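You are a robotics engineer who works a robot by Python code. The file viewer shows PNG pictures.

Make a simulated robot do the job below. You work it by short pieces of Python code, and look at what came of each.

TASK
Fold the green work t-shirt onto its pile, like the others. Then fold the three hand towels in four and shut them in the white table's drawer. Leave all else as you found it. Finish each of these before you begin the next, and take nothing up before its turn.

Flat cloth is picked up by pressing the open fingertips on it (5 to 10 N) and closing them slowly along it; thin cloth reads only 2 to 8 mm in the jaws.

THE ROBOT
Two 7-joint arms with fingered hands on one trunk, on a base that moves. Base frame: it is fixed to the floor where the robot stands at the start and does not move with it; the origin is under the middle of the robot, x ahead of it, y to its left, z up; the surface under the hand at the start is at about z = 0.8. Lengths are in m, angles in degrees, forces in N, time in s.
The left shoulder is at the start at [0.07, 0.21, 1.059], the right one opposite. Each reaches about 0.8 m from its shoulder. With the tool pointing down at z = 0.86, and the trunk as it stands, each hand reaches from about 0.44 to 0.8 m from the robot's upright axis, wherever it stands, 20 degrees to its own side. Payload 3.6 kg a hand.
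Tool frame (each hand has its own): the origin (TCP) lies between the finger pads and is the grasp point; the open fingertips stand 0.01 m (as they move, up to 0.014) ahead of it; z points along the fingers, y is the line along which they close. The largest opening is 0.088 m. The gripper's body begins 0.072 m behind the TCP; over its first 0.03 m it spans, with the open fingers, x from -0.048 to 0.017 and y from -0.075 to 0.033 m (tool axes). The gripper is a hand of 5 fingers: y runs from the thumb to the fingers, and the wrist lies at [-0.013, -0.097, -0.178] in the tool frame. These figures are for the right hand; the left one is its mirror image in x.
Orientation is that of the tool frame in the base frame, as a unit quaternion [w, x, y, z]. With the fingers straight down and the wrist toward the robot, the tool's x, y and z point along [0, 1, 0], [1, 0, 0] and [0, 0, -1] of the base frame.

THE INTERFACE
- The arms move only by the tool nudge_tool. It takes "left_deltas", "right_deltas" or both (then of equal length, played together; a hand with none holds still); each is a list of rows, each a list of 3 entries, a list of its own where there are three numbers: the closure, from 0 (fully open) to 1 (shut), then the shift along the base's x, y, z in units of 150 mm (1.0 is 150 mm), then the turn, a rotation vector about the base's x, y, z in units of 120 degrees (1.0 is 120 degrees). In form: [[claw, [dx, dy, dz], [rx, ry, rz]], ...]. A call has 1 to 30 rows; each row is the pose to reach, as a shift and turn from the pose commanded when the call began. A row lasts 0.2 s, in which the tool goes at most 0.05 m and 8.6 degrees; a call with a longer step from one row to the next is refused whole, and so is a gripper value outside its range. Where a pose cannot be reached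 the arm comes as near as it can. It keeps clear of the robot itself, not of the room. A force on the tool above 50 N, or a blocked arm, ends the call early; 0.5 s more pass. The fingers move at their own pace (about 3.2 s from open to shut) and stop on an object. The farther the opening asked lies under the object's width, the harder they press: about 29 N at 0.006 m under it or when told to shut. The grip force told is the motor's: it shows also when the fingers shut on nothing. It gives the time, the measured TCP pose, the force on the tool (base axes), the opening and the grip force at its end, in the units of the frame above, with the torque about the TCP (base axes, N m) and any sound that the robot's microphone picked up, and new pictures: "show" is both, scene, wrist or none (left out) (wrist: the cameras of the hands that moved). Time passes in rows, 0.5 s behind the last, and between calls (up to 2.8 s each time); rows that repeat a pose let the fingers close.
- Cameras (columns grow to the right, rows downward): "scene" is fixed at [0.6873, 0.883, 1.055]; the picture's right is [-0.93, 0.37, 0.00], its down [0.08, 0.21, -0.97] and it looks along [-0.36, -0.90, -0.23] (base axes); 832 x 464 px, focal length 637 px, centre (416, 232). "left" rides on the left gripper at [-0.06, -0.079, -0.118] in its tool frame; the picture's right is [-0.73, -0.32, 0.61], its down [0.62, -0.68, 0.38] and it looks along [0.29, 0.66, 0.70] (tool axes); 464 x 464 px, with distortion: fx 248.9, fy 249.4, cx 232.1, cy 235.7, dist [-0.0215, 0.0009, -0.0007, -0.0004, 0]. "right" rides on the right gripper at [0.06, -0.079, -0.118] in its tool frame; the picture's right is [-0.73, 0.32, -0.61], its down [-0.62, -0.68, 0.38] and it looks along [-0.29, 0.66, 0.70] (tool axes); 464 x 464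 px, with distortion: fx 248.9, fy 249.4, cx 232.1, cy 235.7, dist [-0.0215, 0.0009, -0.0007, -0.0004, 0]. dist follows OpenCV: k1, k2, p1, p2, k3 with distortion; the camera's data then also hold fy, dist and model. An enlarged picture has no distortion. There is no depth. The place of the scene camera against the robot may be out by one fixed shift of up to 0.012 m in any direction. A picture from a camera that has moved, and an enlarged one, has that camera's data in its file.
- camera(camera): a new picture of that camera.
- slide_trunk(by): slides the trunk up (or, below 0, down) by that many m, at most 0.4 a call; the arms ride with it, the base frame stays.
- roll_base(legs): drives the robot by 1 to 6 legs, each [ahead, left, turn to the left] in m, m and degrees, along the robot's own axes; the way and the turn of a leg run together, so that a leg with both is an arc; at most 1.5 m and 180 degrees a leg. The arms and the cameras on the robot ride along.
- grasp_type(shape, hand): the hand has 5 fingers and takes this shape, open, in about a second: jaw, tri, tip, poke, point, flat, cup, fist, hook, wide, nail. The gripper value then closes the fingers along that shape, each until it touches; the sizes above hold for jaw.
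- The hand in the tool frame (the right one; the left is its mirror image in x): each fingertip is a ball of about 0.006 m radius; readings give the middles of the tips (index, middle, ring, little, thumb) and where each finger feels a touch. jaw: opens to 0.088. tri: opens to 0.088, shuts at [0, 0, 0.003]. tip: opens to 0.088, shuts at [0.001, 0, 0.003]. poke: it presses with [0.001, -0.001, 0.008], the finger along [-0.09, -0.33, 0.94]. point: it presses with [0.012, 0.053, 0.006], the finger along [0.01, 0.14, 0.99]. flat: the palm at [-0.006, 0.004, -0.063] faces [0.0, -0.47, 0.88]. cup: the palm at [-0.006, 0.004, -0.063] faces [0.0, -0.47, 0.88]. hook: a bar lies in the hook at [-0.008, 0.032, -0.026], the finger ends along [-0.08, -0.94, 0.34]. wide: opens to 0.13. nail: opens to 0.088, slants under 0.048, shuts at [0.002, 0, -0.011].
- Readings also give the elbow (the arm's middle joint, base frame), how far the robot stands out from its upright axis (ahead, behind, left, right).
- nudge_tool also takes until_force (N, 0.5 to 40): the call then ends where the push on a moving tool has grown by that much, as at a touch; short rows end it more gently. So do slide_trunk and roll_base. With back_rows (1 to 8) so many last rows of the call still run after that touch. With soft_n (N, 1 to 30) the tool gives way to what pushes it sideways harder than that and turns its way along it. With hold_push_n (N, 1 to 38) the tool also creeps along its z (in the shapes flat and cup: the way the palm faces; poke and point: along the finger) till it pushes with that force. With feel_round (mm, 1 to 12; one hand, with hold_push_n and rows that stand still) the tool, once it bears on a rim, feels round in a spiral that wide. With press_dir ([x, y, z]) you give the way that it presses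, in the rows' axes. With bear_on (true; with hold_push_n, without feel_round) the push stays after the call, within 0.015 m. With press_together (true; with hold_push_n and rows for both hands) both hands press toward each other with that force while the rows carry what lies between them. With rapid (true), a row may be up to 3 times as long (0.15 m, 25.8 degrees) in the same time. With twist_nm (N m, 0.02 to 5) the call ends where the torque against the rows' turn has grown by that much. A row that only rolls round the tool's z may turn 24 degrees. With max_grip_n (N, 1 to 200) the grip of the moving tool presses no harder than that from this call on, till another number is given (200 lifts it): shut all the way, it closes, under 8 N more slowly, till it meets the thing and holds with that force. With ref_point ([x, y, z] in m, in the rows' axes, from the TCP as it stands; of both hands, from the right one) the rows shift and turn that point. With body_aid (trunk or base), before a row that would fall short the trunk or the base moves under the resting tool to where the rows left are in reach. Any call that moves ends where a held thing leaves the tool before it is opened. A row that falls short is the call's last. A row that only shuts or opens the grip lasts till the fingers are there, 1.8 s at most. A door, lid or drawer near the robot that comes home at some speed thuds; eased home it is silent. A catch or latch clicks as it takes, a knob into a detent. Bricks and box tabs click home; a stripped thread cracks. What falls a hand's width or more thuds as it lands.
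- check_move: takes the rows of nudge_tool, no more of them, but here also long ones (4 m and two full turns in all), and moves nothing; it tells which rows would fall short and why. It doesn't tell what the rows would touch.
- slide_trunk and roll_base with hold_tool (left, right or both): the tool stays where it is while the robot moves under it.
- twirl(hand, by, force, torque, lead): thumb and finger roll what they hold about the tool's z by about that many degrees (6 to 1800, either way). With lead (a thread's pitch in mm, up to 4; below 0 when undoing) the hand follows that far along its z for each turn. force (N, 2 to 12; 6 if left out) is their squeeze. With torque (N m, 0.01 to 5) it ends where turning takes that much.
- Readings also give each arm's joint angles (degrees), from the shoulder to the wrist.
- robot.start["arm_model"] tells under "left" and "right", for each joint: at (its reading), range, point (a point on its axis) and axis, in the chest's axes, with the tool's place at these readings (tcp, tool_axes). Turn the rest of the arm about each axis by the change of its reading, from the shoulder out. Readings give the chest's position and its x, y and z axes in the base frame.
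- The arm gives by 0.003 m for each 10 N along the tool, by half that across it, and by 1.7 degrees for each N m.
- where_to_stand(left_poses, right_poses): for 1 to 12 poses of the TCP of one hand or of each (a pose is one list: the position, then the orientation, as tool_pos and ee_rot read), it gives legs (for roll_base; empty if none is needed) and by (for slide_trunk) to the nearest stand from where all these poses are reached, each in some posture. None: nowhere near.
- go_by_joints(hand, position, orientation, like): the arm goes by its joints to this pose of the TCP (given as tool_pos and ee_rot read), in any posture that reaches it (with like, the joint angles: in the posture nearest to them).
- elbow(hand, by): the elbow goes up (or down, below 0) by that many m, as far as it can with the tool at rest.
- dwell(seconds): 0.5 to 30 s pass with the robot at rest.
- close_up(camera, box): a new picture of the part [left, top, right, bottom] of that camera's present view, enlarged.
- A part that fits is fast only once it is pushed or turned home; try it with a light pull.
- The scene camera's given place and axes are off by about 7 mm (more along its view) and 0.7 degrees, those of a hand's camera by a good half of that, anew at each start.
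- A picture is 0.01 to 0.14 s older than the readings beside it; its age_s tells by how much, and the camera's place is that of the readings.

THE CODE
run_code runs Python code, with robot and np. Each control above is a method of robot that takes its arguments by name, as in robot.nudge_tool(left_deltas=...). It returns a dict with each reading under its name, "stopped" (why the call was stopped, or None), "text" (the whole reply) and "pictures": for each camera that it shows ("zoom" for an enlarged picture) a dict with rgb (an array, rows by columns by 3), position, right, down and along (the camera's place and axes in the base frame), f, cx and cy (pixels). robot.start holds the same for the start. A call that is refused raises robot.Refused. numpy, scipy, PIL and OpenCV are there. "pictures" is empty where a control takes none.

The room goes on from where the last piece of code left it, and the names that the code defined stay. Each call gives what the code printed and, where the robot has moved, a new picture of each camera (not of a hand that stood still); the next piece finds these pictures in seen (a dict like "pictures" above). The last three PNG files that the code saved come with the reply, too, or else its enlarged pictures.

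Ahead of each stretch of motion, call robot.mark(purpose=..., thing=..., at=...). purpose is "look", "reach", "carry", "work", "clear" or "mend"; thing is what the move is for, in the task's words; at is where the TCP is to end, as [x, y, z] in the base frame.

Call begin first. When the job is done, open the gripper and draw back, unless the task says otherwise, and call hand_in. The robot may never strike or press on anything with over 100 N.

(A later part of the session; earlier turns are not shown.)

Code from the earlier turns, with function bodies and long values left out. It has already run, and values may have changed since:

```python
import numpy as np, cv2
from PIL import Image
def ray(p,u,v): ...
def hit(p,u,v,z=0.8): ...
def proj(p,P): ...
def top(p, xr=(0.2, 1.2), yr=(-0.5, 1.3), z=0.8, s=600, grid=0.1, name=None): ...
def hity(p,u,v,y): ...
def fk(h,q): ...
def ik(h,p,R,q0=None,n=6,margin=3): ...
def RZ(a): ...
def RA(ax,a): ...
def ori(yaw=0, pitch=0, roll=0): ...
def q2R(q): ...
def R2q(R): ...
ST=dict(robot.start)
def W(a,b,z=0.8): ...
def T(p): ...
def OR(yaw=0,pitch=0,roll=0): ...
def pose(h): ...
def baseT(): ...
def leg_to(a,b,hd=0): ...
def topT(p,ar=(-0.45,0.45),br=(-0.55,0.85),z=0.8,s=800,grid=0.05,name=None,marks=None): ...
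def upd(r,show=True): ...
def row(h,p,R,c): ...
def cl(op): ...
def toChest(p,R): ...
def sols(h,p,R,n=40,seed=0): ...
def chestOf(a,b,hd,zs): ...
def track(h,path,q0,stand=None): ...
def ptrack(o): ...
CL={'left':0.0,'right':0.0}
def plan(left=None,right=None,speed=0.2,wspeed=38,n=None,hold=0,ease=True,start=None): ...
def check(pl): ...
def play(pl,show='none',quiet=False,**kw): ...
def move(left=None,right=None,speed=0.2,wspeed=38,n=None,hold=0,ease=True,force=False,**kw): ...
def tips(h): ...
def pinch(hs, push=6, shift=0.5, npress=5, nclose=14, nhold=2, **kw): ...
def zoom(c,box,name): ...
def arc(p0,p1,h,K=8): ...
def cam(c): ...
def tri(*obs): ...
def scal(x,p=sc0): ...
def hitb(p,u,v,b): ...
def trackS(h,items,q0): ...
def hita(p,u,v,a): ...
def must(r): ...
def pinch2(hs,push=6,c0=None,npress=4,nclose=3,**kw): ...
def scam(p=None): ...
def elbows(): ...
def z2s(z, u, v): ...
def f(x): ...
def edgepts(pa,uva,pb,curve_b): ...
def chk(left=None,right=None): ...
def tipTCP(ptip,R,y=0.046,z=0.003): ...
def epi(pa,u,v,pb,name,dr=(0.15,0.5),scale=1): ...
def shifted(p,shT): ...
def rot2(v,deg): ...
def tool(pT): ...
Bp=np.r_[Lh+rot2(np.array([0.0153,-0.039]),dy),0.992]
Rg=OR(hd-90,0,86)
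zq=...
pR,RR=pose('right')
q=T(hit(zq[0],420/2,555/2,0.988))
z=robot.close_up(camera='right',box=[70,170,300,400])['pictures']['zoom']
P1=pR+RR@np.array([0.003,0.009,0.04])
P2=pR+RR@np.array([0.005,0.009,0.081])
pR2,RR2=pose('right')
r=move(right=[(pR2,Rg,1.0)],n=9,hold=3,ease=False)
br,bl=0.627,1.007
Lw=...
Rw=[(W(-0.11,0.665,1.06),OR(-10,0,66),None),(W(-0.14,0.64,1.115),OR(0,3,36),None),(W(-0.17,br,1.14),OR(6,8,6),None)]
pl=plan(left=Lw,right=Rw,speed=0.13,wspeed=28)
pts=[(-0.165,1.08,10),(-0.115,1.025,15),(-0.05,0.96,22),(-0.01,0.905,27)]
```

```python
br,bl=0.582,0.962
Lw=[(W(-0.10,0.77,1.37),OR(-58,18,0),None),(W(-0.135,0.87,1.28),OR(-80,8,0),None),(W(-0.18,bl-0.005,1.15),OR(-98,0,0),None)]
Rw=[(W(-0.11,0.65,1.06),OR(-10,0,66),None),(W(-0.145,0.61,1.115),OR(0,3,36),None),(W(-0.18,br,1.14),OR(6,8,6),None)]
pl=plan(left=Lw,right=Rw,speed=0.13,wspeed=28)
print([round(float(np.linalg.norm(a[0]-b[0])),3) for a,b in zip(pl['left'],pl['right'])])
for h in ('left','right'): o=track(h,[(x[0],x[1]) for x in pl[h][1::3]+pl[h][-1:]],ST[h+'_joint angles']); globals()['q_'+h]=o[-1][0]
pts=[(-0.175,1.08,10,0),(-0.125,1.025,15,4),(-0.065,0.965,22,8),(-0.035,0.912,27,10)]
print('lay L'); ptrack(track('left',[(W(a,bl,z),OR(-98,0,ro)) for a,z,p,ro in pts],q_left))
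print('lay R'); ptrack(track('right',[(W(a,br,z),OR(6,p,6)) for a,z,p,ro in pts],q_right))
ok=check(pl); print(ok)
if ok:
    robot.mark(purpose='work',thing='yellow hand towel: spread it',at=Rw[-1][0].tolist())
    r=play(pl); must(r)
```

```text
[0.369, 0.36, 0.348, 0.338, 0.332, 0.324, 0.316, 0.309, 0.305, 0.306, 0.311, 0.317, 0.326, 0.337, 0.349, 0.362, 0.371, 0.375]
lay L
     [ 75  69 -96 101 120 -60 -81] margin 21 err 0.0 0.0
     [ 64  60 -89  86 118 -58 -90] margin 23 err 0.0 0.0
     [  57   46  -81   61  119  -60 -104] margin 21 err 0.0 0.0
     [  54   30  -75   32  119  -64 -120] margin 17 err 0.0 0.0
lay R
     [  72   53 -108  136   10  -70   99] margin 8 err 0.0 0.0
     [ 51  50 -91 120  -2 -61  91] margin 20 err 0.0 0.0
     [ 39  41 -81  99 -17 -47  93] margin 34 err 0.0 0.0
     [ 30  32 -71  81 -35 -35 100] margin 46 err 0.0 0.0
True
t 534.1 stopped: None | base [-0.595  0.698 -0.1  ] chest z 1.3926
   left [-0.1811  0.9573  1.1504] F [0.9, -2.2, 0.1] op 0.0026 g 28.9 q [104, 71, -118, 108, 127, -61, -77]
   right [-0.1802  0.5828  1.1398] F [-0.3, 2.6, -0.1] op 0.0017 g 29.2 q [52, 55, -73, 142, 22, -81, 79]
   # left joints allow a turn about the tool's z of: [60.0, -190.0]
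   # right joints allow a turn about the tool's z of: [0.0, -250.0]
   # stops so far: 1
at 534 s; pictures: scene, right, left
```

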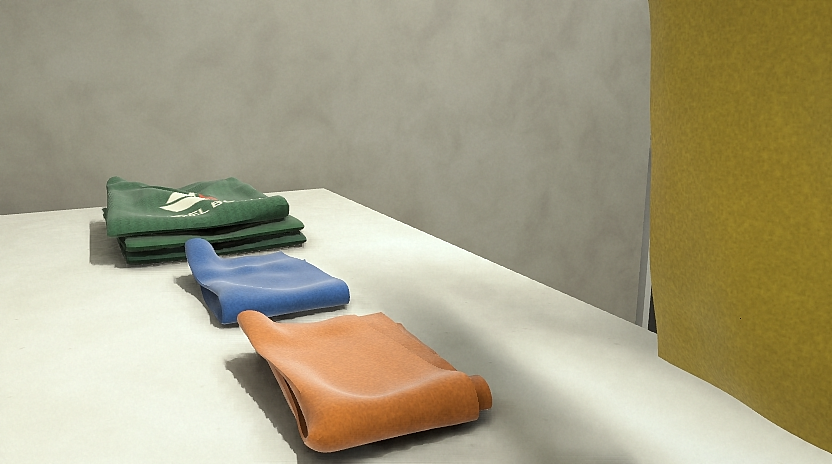

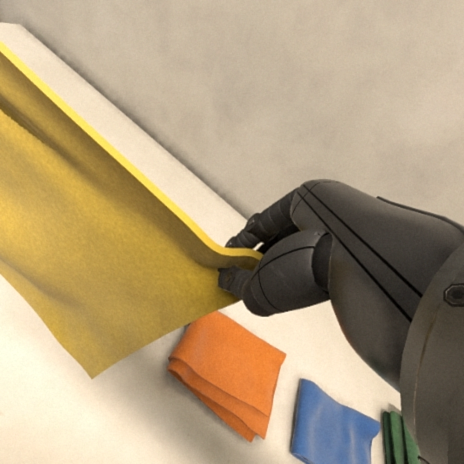

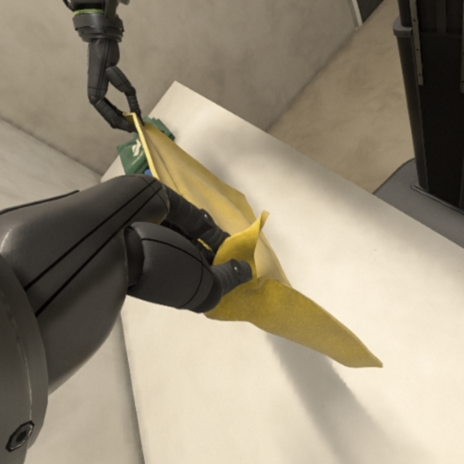

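```python
ps=scam(); pr=cam('right'); pl_=cam('left')
print('R corner',tri((ps,659,356),(pr,92,379)),'L corner',[T(hit(pl_,382,365,z)).round(3) for z in (0.87,0.89)])
br,bl=0.585,0.954
pts=[(-0.175,1.08,10,0),(-0.125,1.025,15,4),(-0.065,0.965,22,8),(-0.035,0.912,27,10)]
Lw=[(W(a,bl,z+0.006),OR(-98,0,ro),None) for a,z,p,ro in pts]; Rw=[(W(a,br,z),OR(6,p,6),None) for a,z,p,ro in pts]
pl=plan(left=Lw,right=Rw,speed=0.11,wspeed=30); ok=check(pl); print(ok)
if ok:
    robot.mark(purpose='work',thing='yellow hand towel: lay it and fold it lengthwise',at=Rw[-1][0].tolist())
    r=play(pl); must(r)
```

```text
R corner (array([-0.2005,  0.5954,  0.8731]), [0.5, 0.3]) L corner [array([-0.18 ,  1.006,  0.87 ]), array([-0.182,  1.008,  0.89 ])]
True
t 541.4 stopped: None | base [-0.595  0.698 -0.1  ] chest z 1.3923
   left [-0.0342  0.9536  0.9172] F [-0.1, -0.2, 0.3] op 0.0026 g 28.9 q [61, 33, -98, 39, 139, -57, -121]
   right [-0.0348  0.584   0.9114] F [-0.7, 1.2, -0.4] op 0.0015 g 29.1 q [31, 33, -74, 81, -34, -36, 101]
   # left joints allow a turn about the tool's z of: [10.0, -80.0]
   # right joints allow a turn about the tool's z of: [100.0, -310.0]
   # stops so far: 1
at 541 s; pictures: scene, right, left
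```

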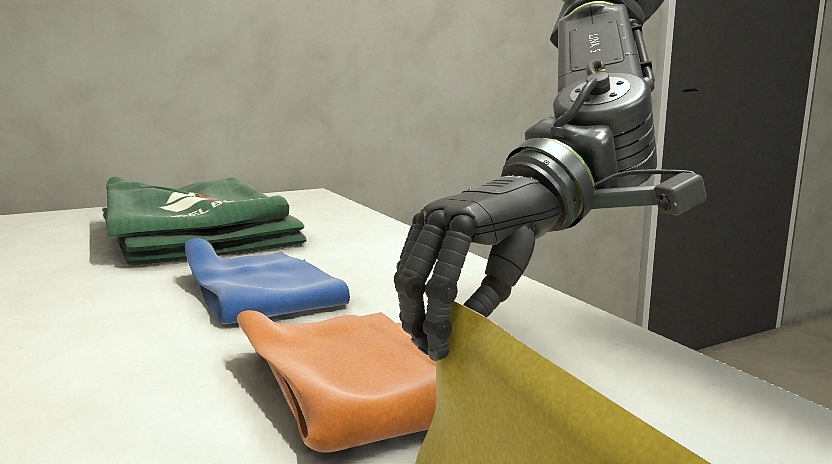

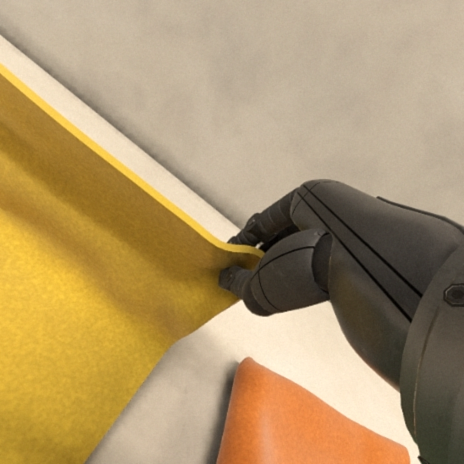

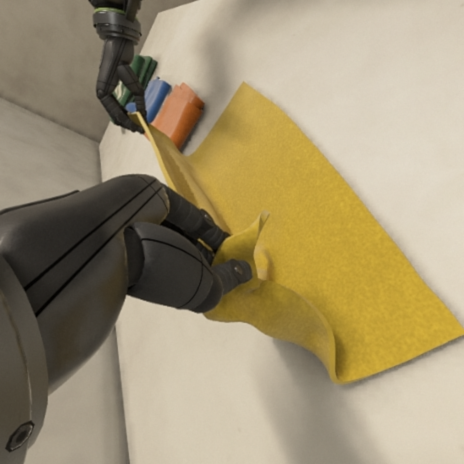

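```python
pl_=cam('left')
print([T(hit(pl_,u,v,0.804)).round(3) for u,v in [(245,82),(280,110),(330,165),(400,252),(463,325),(463,337),(400,363),(342,383),(190,155)]])
I=topT(pl_,ar=(-0.3,0.1),br=(0.45,1.1),z=0.804,s=1300,name='top.png')
```

```text
[array([-0.185,  0.591,  0.804]), array([-0.165,  0.728,  0.804]), array([-0.134,  0.859,  0.804]), array([-0.104,  0.968,  0.804]), array([-0.091,  1.026,  0.804]), array([-0.085,  1.031,  0.804]), array([-0.045,  1.021,  0.804]), array([1.000e-03, 1.008e+00, 8.040e-01]), array([-0.02 ,  0.545,  0.804])]
at 541 s; pictures: top.png
```

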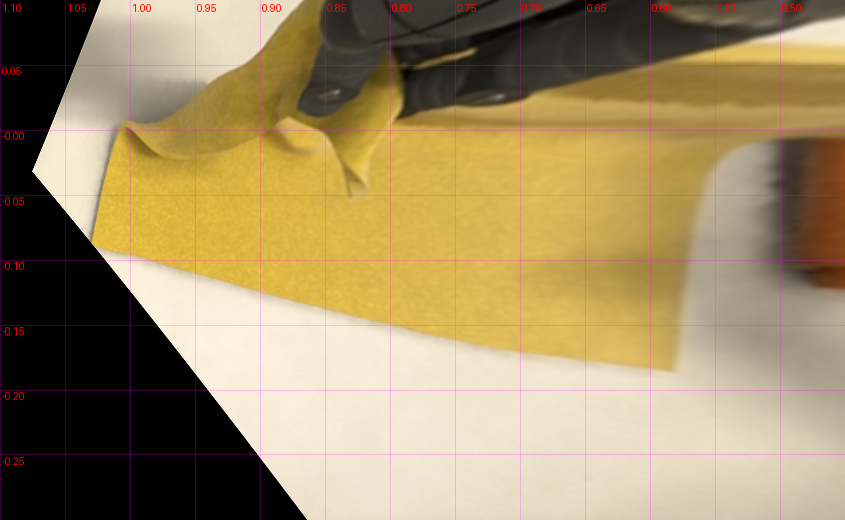

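```python
r=upd(robot.roll_base(legs=[leg_to(-0.472,0.698,0)])); must(r)
pl_=cam('left')
I=topT(pl_,ar=(-0.25,0.2),br=(0.45,1.1),z=0.804,s=1300,name='top.png')
```

```text
t 543.6 stopped: None | base [-0.472  0.7    0.1  ] chest z 1.3929
   left [0.0885 0.9551 0.9177] F [-0.3, -0.3, -0.3] op 0.0026 g 28.7 q [61, 33, -98, 39, 139, -57, -121]
   right [0.0894 0.5852 0.9124] F [-0.5, 1.5, -0.9] op 0.0015 g 29.1 q [32, 33, -75, 81, -35, -36, 102]
   # stops so far: 1
at 544 s; pictures: scene, right, left, top.png
```

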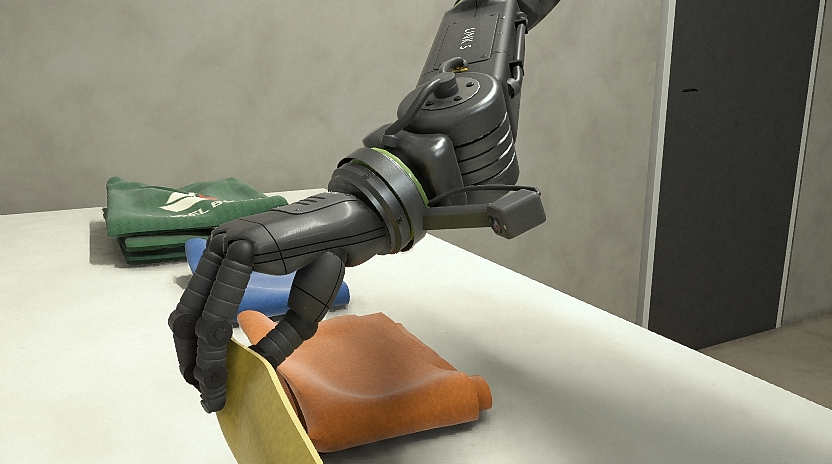

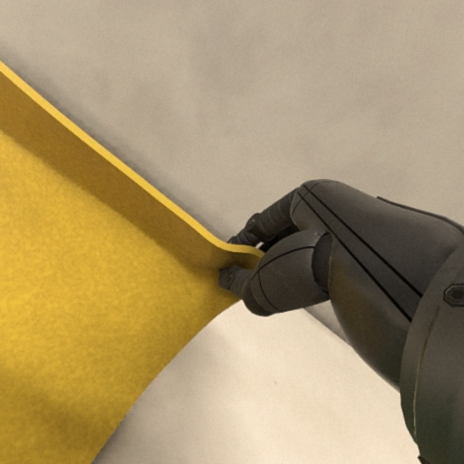

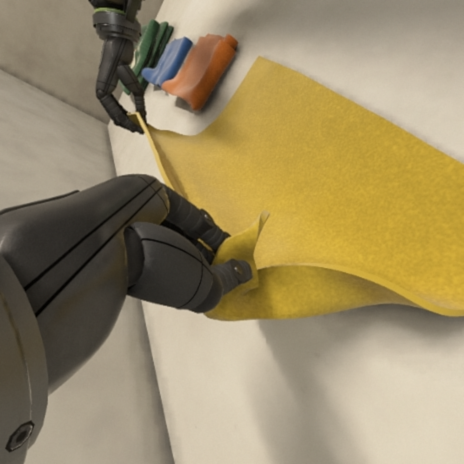

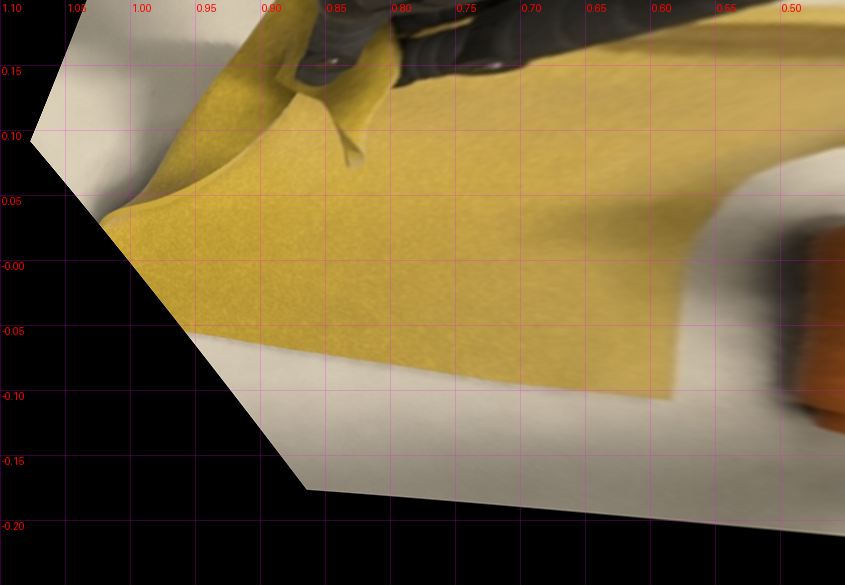

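```python
Lw=[(W(0.06,0.957,0.918),OR(-103,-5,6),None),(W(0.02,0.961,0.897),OR(-110,-12,2),None),(W(-0.006,0.963,0.862),OR(-116,-18,0),None),(W(-0.012,0.964,0.835),OR(-118,-20,0),None)]
Rw=[(W(0.04,0.589,0.912),OR(3,27,6),None),(W(-0.025,0.595,0.893),OR(0,27,6),None),(W(-0.06,0.598,0.857),OR(-2,27,6),None),(W(-0.066,0.598,0.831),OR(-2,27,6),None)]
pl=plan(left=Lw,right=Rw,speed=0.08,wspeed=25); ok=check(pl); print(ok)
print([round(float(np.linalg.norm(a[0]-b[0])),3) for a,b in zip(pl['left'],pl['right'])])
for h in ('left','right'): print(h); ptrack(track(h,[(x[0],x[1]) for x in pl[h][1::3]+pl[h][-1:]],ST[h+'_joint angles']))
```

```text
True
[0.37, 0.369, 0.369, 0.369, 0.369, 0.368, 0.369, 0.369, 0.369, 0.369, 0.369, 0.369, 0.369, 0.37, 0.37]
left
     [  55   34  -81   41  120  -61 -115] margin 20 err 0.0 0.0
     [  57   38  -86   51  115  -60 -109] margin 21 err 0.0 0.0
     [  57   40  -91   58  110  -58 -105] margin 23 err 0.0 0.0
     [  55   40  -94   62  102  -56 -101] margin 25 err 0.0 0.0
     [  51   36  -93   59   96  -54 -102] margin 27 err 0.0 0.0
     [  50   36  -92   58   95  -54 -103] margin 27 err 0.0 0.0
right
     [ 27  32 -69  84 -35 -37  98] margin 44 err 0.0 0.0
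     [ 17  33 -63  92 -40 -43  95] margin 38 err 0.0 0.0
     [  6  31 -57  95 -47 -44  94] margin 37 err 0.0 0.0
     [ -2  27 -52  93 -58 -43  98] margin 38 err 0.0 0.0
     [ -5  22 -50  84 -68 -40 106] margin 41 err 0.0 0.0
     [ -6  21 -47  83 -71 -38 106] margin 43 err 0.0 0.0
at 544 s; pictures: scene
```

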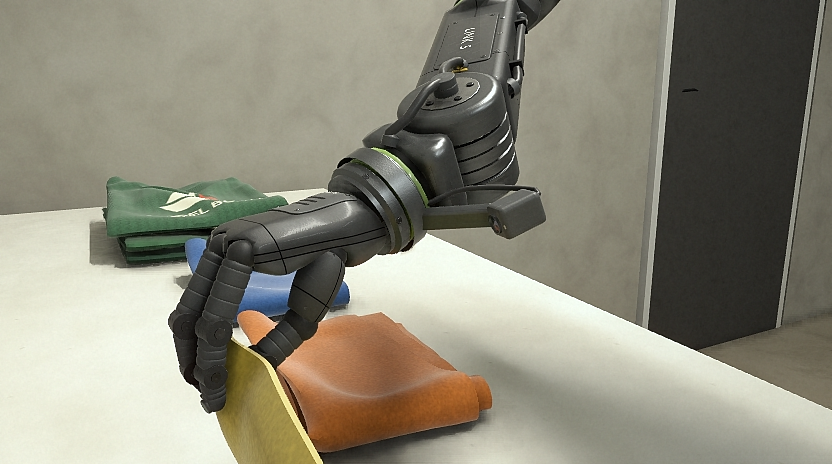

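```python
Lw=[(p+(W(0,-0.001*(i+1),0)-W(0,0,0)),R,c) for i,(p,R,c) in enumerate(Lw)]
pl=plan(left=Lw,right=Rw,speed=0.08,wspeed=25); assert check(pl)
r=play(pl); must(r)
pl_=cam('left'); pr=cam('right')
Image.fromarray(pl_['rgb']).resize((928,928),Image.BICUBIC).save('l.png'); Image.fromarray(pr['rgb']).resize((928,928),Image.BICUBIC).save('r.png')
```

```text
t 547.3 stopped: None | base [-0.472  0.7    0.1  ] chest z 1.3925
   left [-0.0119  0.9592  0.8353] F [-0.1, 1.3, 0.8] op 0.0026 g 29.3 q [62, 33, -117, 59, 115, -43, -105]
   right [-0.0656  0.598   0.8306] F [-0.7, 0.7, -0.2] op 0.0015 g 28.8 q [12, 30, -77, 83, -58, -55, 118]
   # left joints allow a turn about the tool's z of: [110.0, -40.0]
   # right joints allow a turn about the tool's z of: [100.0, -280.0]
   # stops so far: 1
at 547 s; pictures: scene, right, left, l.png, r.png
```

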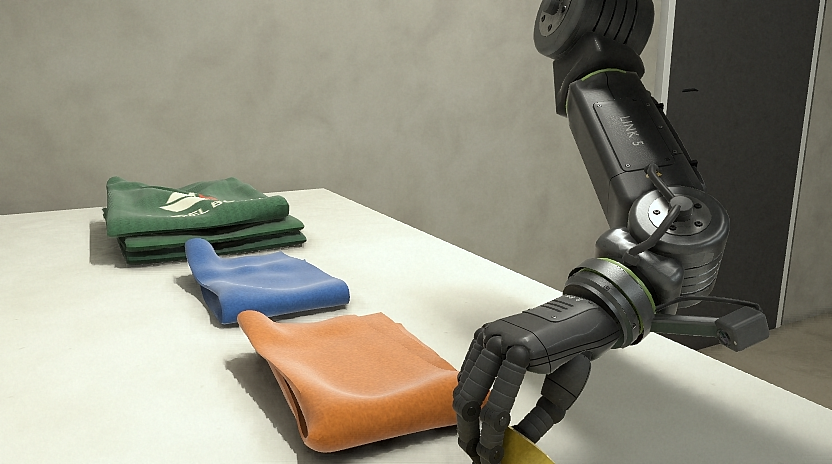

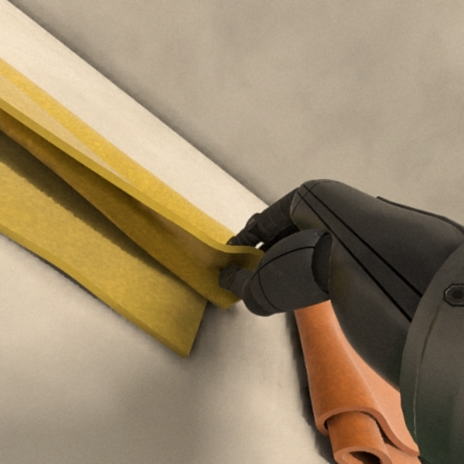

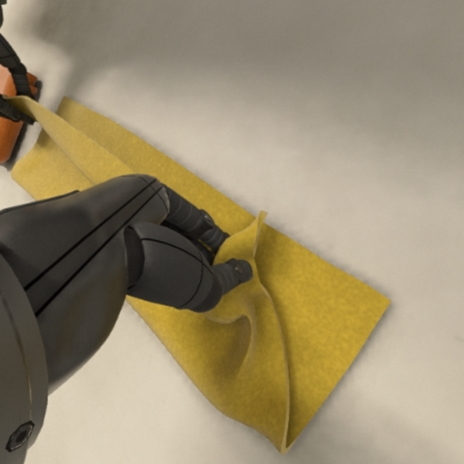

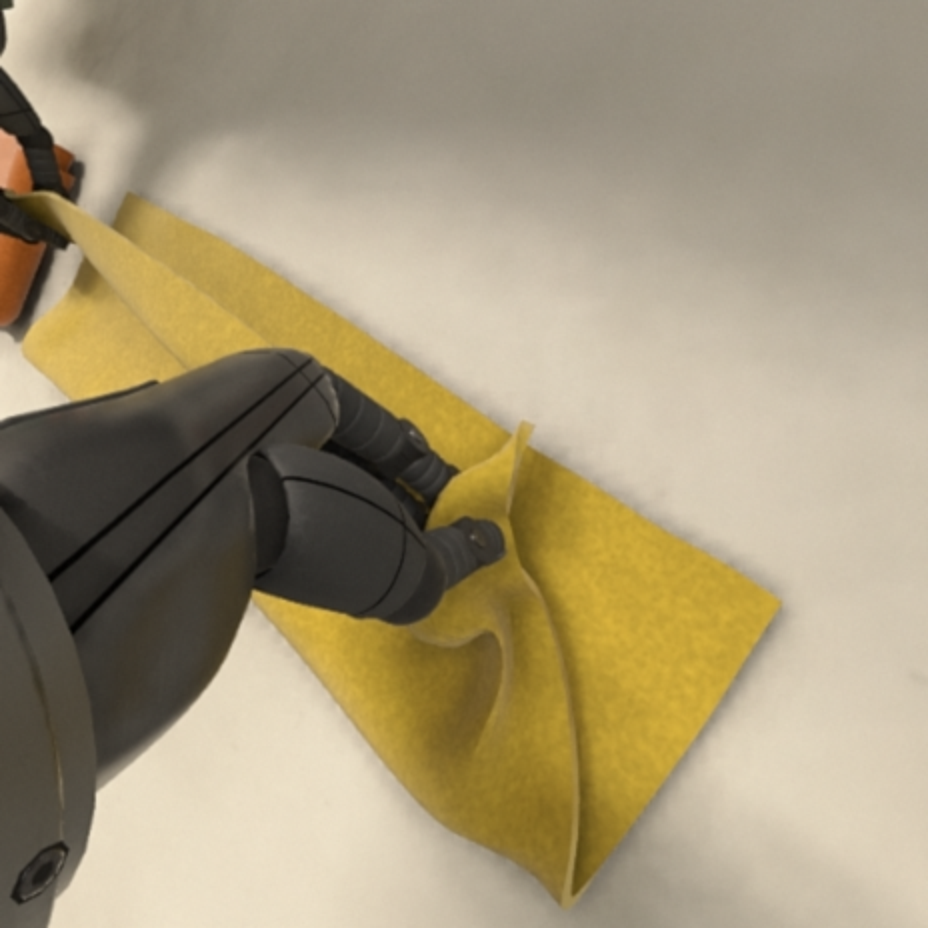

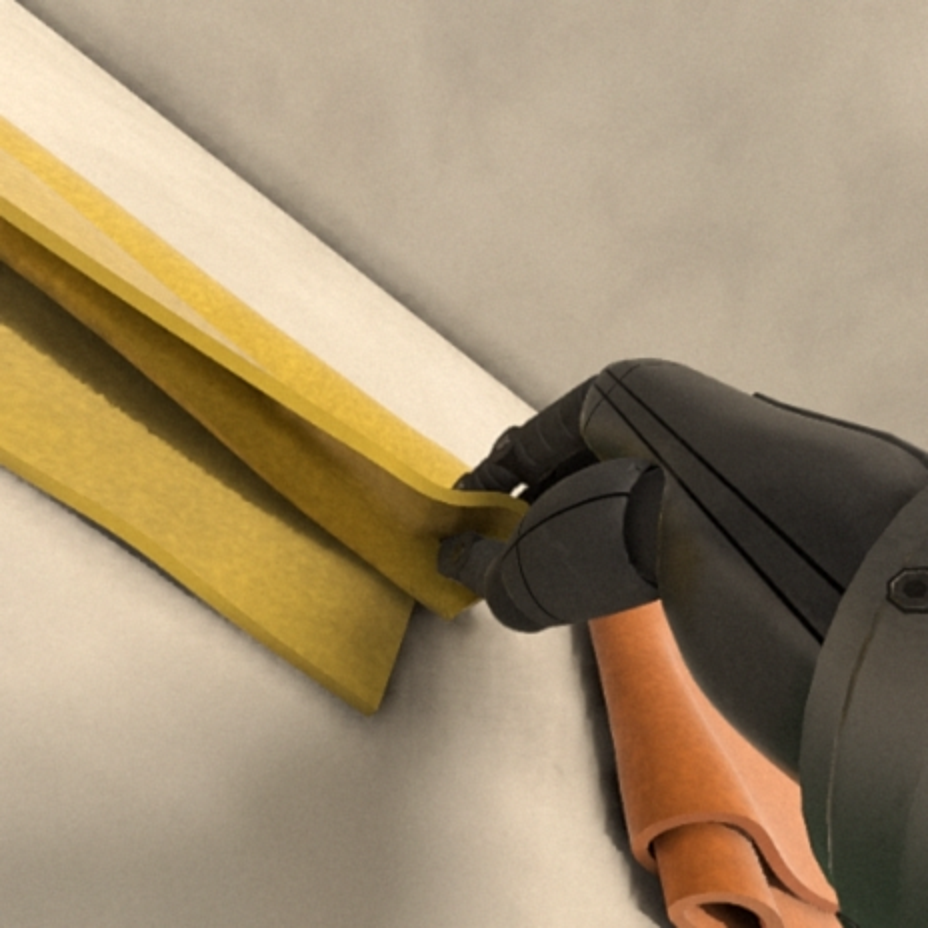

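```python
print('L view',[T(hit(pl_,u/2,v/2,0.804)).round(3) for u,v in [(130,193),(530,447),(781,603),(568,905)]])
print('R view',[T(hit(pr,u/2,v/2,0.802)).round(3) for u,v in [(372,712),(0,467),(413,605)]])
I=topT(pl_,ar=(-0.2,0.2),br=(0.5,1.1),z=0.804,s=1400,name='top.png')
```

```text
L view [array([-0.104,  0.593,  0.804]), array([-0.052,  0.948,  0.804]), array([-0.04 ,  1.037,  0.804]), array([0.075, 1.024, 0.804])]
R view [array([-0.102,  0.601,  0.802]), array([-0.092,  0.704,  0.802]), array([-0.055,  0.594,  0.802])]
at 547 s; pictures: top.png
```

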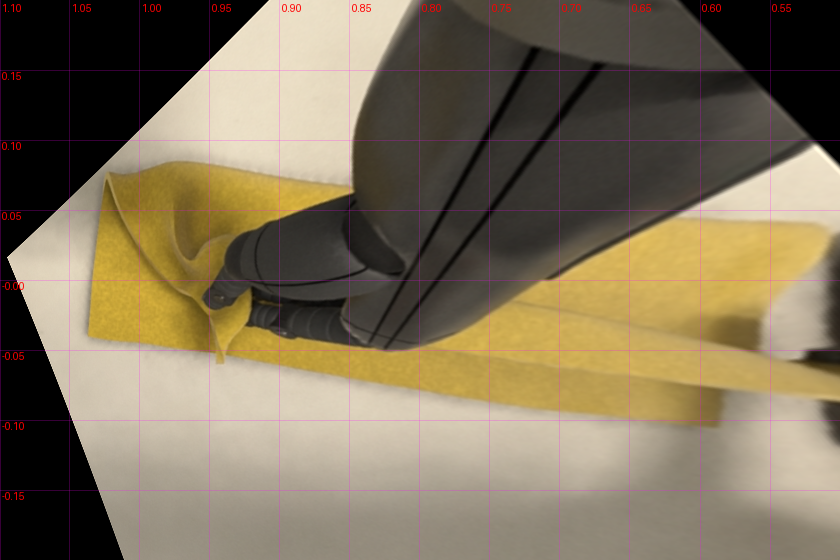

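```python
RL=OR(-118,-20,0); RR_=OR(-2,27,6)
L1=W(-0.008,0.981,0.833); R1=W(-0.063,0.617,0.831)
pl1=plan(left=[(L1,RL,1.0)],right=[(R1,RR_,1.0)],n=4,ease=False)
pl2=plan(left=[(L1,RL,0.55)],right=[(R1,RR_,0.66)],n=6,hold=2,ease=False,start={'left':(L1,RL),'right':(R1,RR_)})
CL0=dict(CL); CL.update(left=0.55,right=0.66)
Lw=[(W(-0.01,0.978,0.875),RL,0.5),(W(-0.02,0.975,0.95),OR(-104,-10,0),0.3)]
Rw=[(W(-0.105,0.617,0.845),RR_,0.62),(W(-0.15,0.58,0.94),OR(15,10,5),0.5)]
pl3=plan(left=Lw,right=Rw,speed=0.09,start={'left':(L1,RL),'right':(R1,RR_)}); CL.update(CL0)
pl={h:pl1[h]+pl2[h]+pl3[h] for h in pl1}
ok=check(pl); print(ok,len(pl['left']))
if ok:
    robot.mark(purpose='clear',thing='yellow hand towel, first fold',at=Lw[-1][0].tolist())
    r=play(pl); must(r)
    pl_=cam('left'); pr=cam('right')
    I1=topT(pl_,ar=(-0.2,0.15),br=(0.5,1.12),z=0.81,s=1400); I2=topT(pr,ar=(-0.2,0.15),br=(0.5,1.12),z=0.81,s=1400)
    Image.fromarray(np.vstack([np.array(I1),np.array(I2)])).save('top.png')
    Image.fromarray(pl_['rgb']).resize((928,928),Image.BICUBIC).save('l.png')
```

```text
True 22
t 555.0 stopped: None | base [-0.472  0.7    0.1  ] chest z 1.3925
   left [-0.0198  0.9757  0.9498] F [-0.2, 0.7, -0.2] op 0.0632 g 0.0 q [75, 52, -115, 81, 120, -48, -94]
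   right [-0.1496  0.5797  0.9392] F [0.1, 0.0, -0.4] op 0.043 g 0.1 q [17, 55, -82, 125, -24, -55, 86]
   # left joints allow a turn about the tool's z of: [120.0, -30.0]
   # right joints allow a turn about the tool's z of: [70.0, -90.0]
   # stops so far: 1
at 555 s; pictures: scene, right, left, top.png, l.png
```

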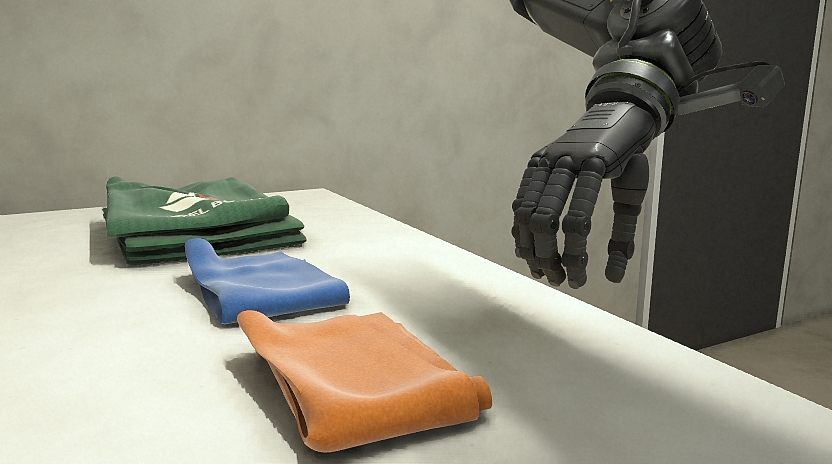

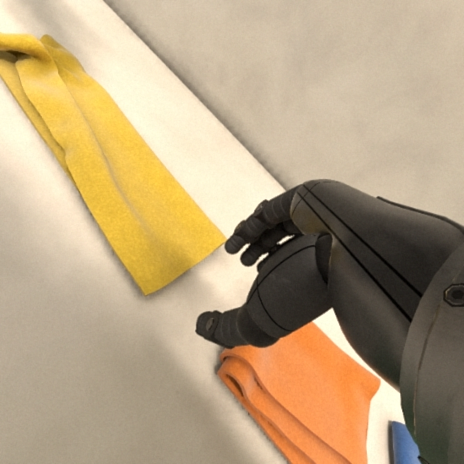

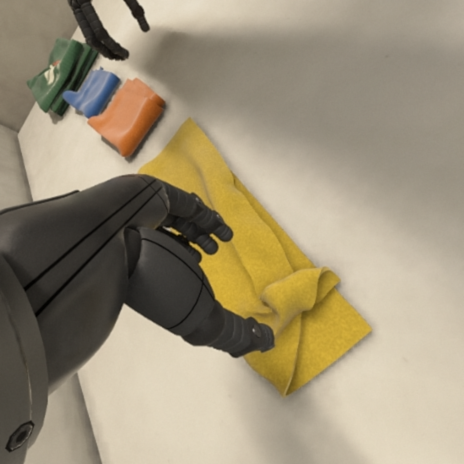

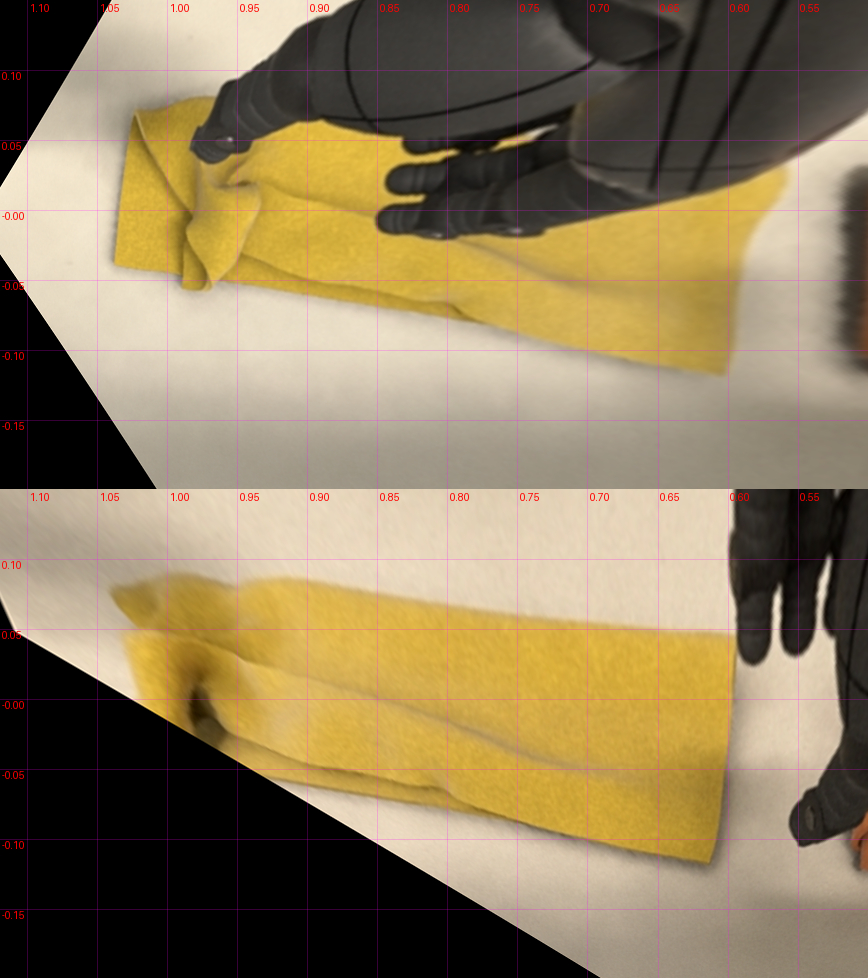

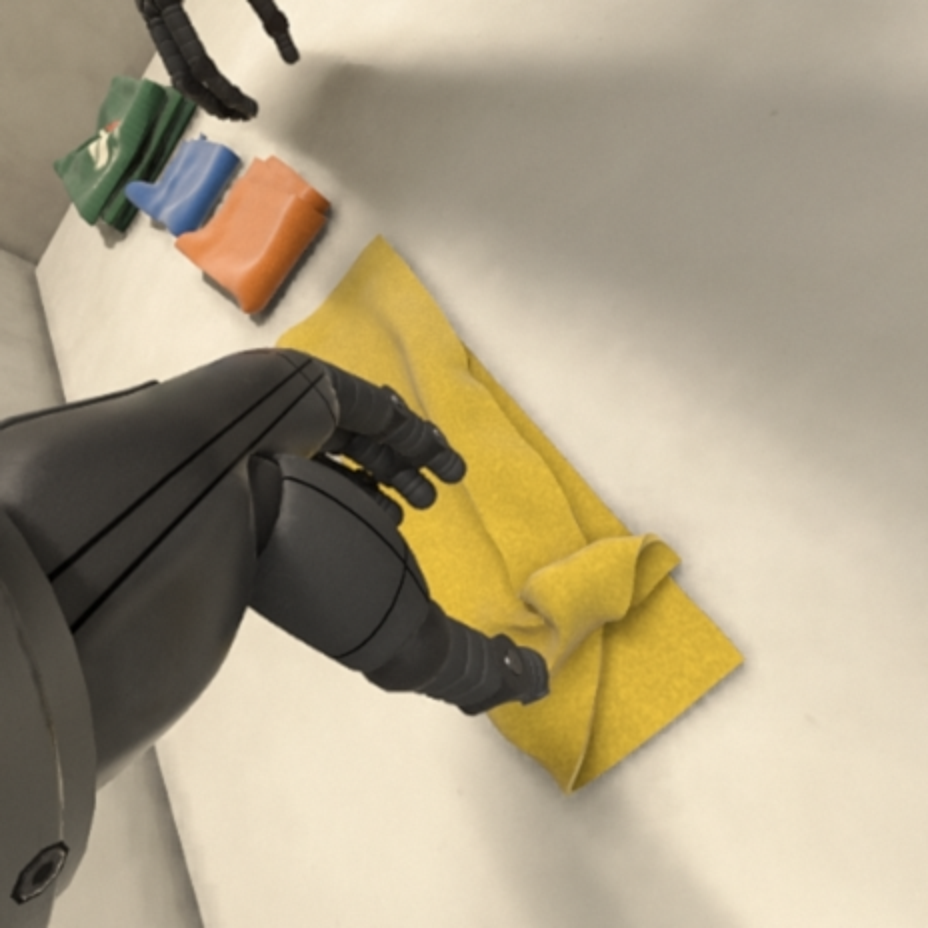

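```python
zl=zoom('left',[240,245,400,405],'zl.png'); zr=zoom('right',[0,10,110,120],'zr.png')
```

```text
at 555 s; pictures: zl.png, zr.png
```

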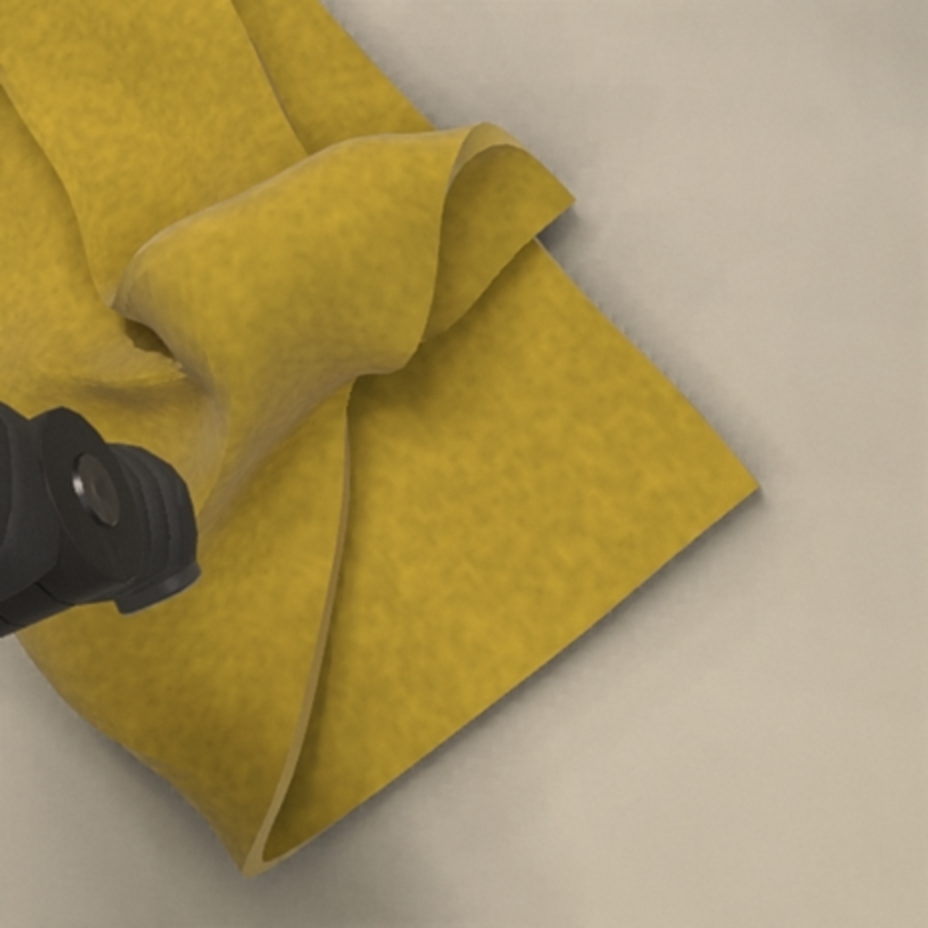

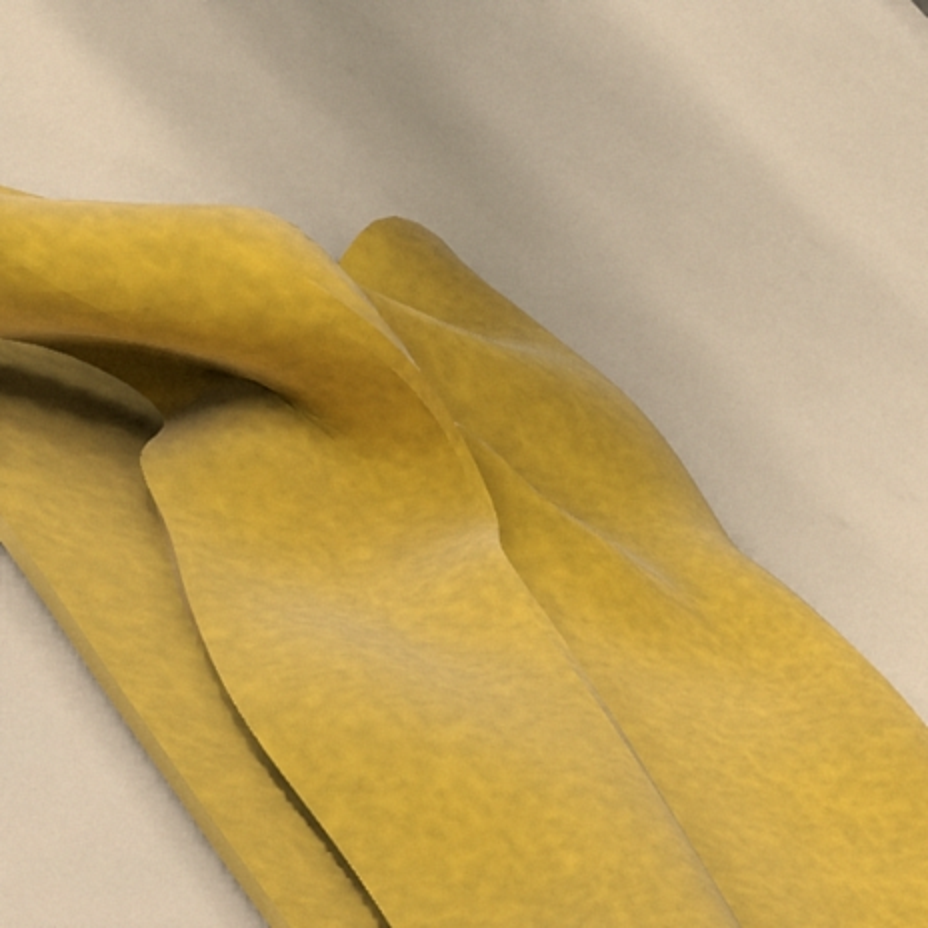

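```python
Rs2=OR(-98,-25); 
def sp(b,z): return tipTCP(W(-0.030+(b-0.96)*0.12,b,z),Rs2)
tp=[(0.948,0.885),(0.952,0.845),(0.960,0.831),(0.978,0.823),(1.0,0.8185),(1.028,0.8165),(1.04,0.835),(1.03,0.90)]
Lw=[(sp(b,z),Rs2,0.12) for b,z in tp]
pl1=plan(left=Lw[:2],speed=0.12,ease=False)
CL0=dict(CL); CL['left']=0.12
pl2=plan(left=Lw[2:6],speed=0.045,ease=False,start={'left':Lw[1][:2]}); pl3=plan(left=Lw[6:]+[(W(-0.01,0.995,0.95),OR(-98,-10),0.2)],speed=0.1,start={'left':Lw[5][:2]}); CL.update(CL0)
pl={'left':pl1['left']+pl2['left']+pl3['left']}
ok=check(pl); print(ok,len(pl['left']))
if ok:
    robot.mark(purpose='work',thing='yellow hand towel: smooth the corner',at=Lw[5][0].tolist())
    r=play(pl); must(r)
    pl_=cam('left'); pr=cam('right')
    I1=topT(pl_,ar=(-0.2,0.15),br=(0.5,1.12),z=0.81,s=1400); I2=topT(pr,ar=(-0.2,0.15),br=(0.5,1.12),z=0.81,s=1400)
    Image.fromarray(np.vstack([np.array(I1),np.array(I2)])).save('top.png')
    zl=zoom('left',[220,215,420,415],'zl.png')
```

```text
True 24
t 560.3 stopped: None | base [-0.472  0.7    0.1  ] chest z 1.3915
   left [-0.0102  0.9947  0.9501] F [0.2, 0.8, 0.0] op 0.0689 g 0.1 q [72, 54, -110, 78, 119, -49, -92]
   right [-0.15    0.5798  0.9391] F [-0.1, -0.1, -0.6] op 0.043 g 0.0 q [17, 55, -82, 126, -24, -56, 86]
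   # left joints allow a turn about the tool's z of: [120.0, -30.0]
   # stops so far: 1
at 560 s; pictures: scene, left, top.png, zl.png
```

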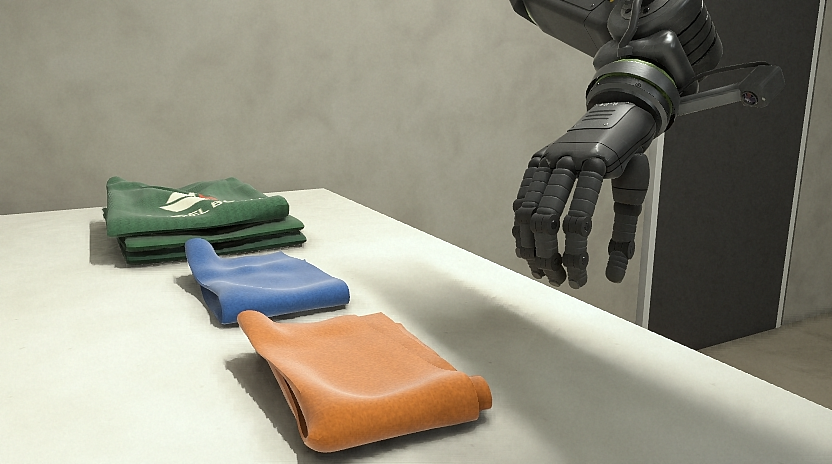

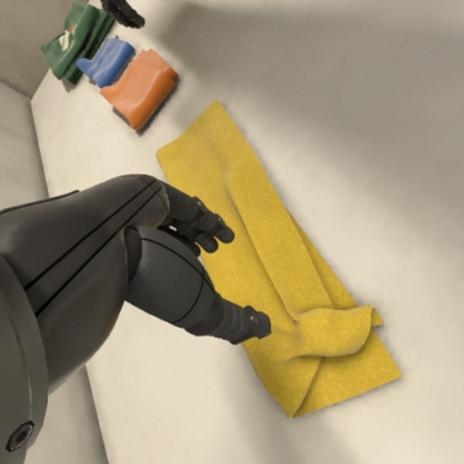

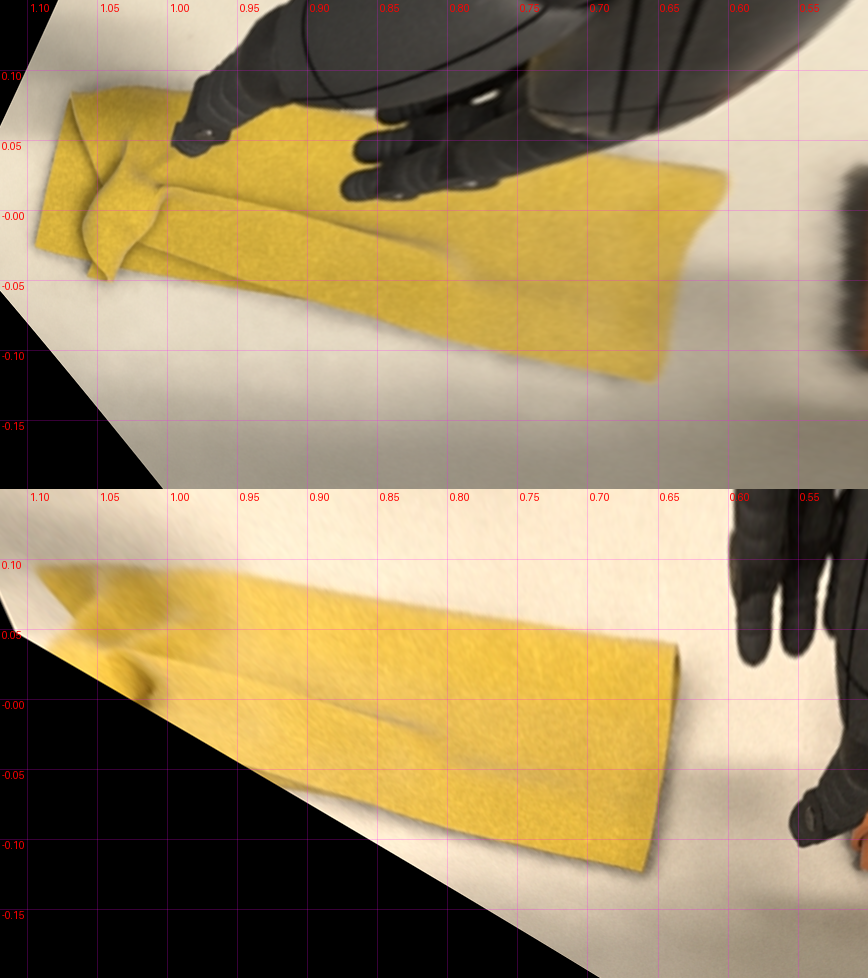

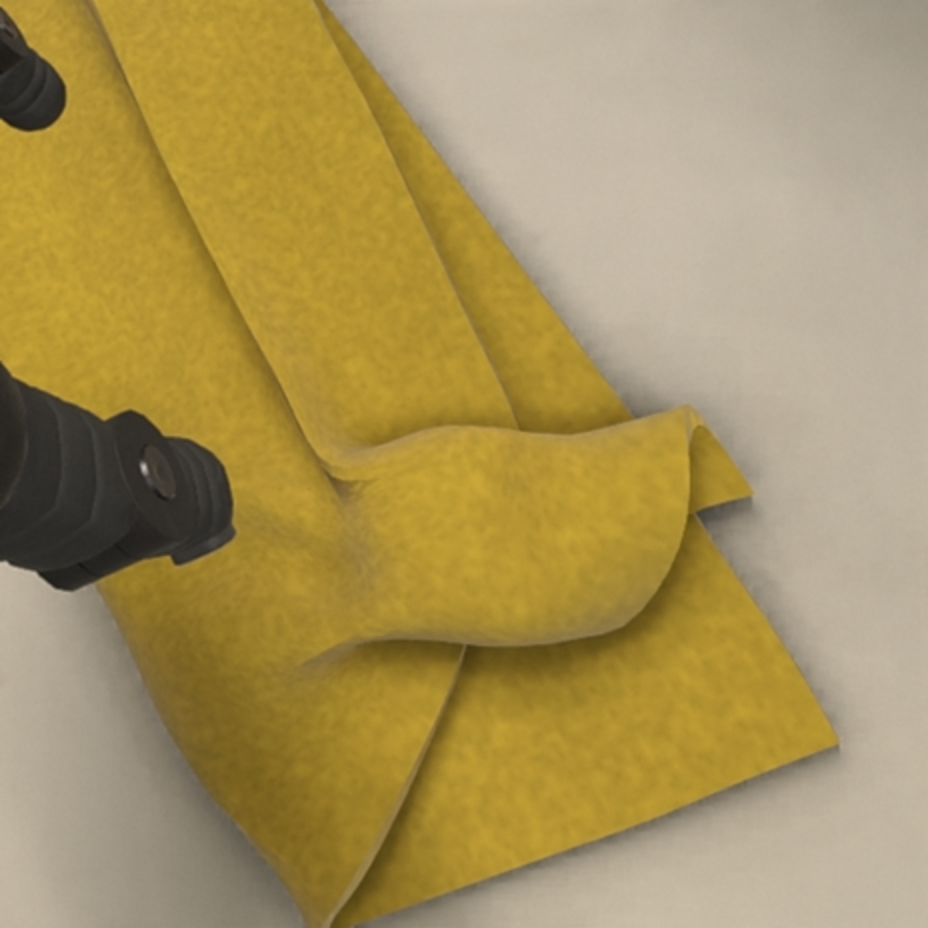

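```python
Rt=OR(-100,0,0); Pt=np.array([-0.027,1.041,0.820])
robot.mark(purpose='mend',thing='yellow hand towel: free the bunched corner',at=W(*Pt).tolist())
r=move(left=[(W(-0.024,1.035,0.875),Rt,0.42),(W(*Pt),Rt,0.42)],speed=0.1); must(r)
za=zoom('left',[150,170,370,390],'za.png')
r=move(left=[(W(*Pt),Rt,1.0)],n=9,hold=3,ease=False); must(r)
zb=zoom('left',[150,170,370,390],'zb.png')
r=move(left=[(W(-0.02,1.047,0.855),OR(-110,-4,0),None),(W(-0.01,1.055,0.882),OR(-120,-8,0),None)],speed=0.06,wspeed=20); must(r)
pl_=cam('left'); Image.fromarray(pl_['rgb']).resize((928,928),Image.BICUBIC).save('l.png')
```

```text
CHECK: ['left hand would fall short: row 9 (row 9: the arm is stretched; short by 0.008 m and 0.0 degrees; the last pose is in reach with the trunk moved by -0.1 m; with body_aid the robot looks for a place from which the rows are in reach)']
Traceback (most recent call last):
  File "code165", line 4, in <module>
    r=move(left=[(W(-0.024,1.035,0.875),Rt,0.42),(W(*Pt),Rt,0.42)],speed=0.1); must(r)
  File "code10", line 50, in move
    if not check(pl) and not force: raise RuntimeError('would fall short')
                                    ^^^^^^^^^^^^^^^^^^^^^^^^^^^^^^^^^^^^^^
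RuntimeError: would fall short
at 560 s; pictures: scene
```

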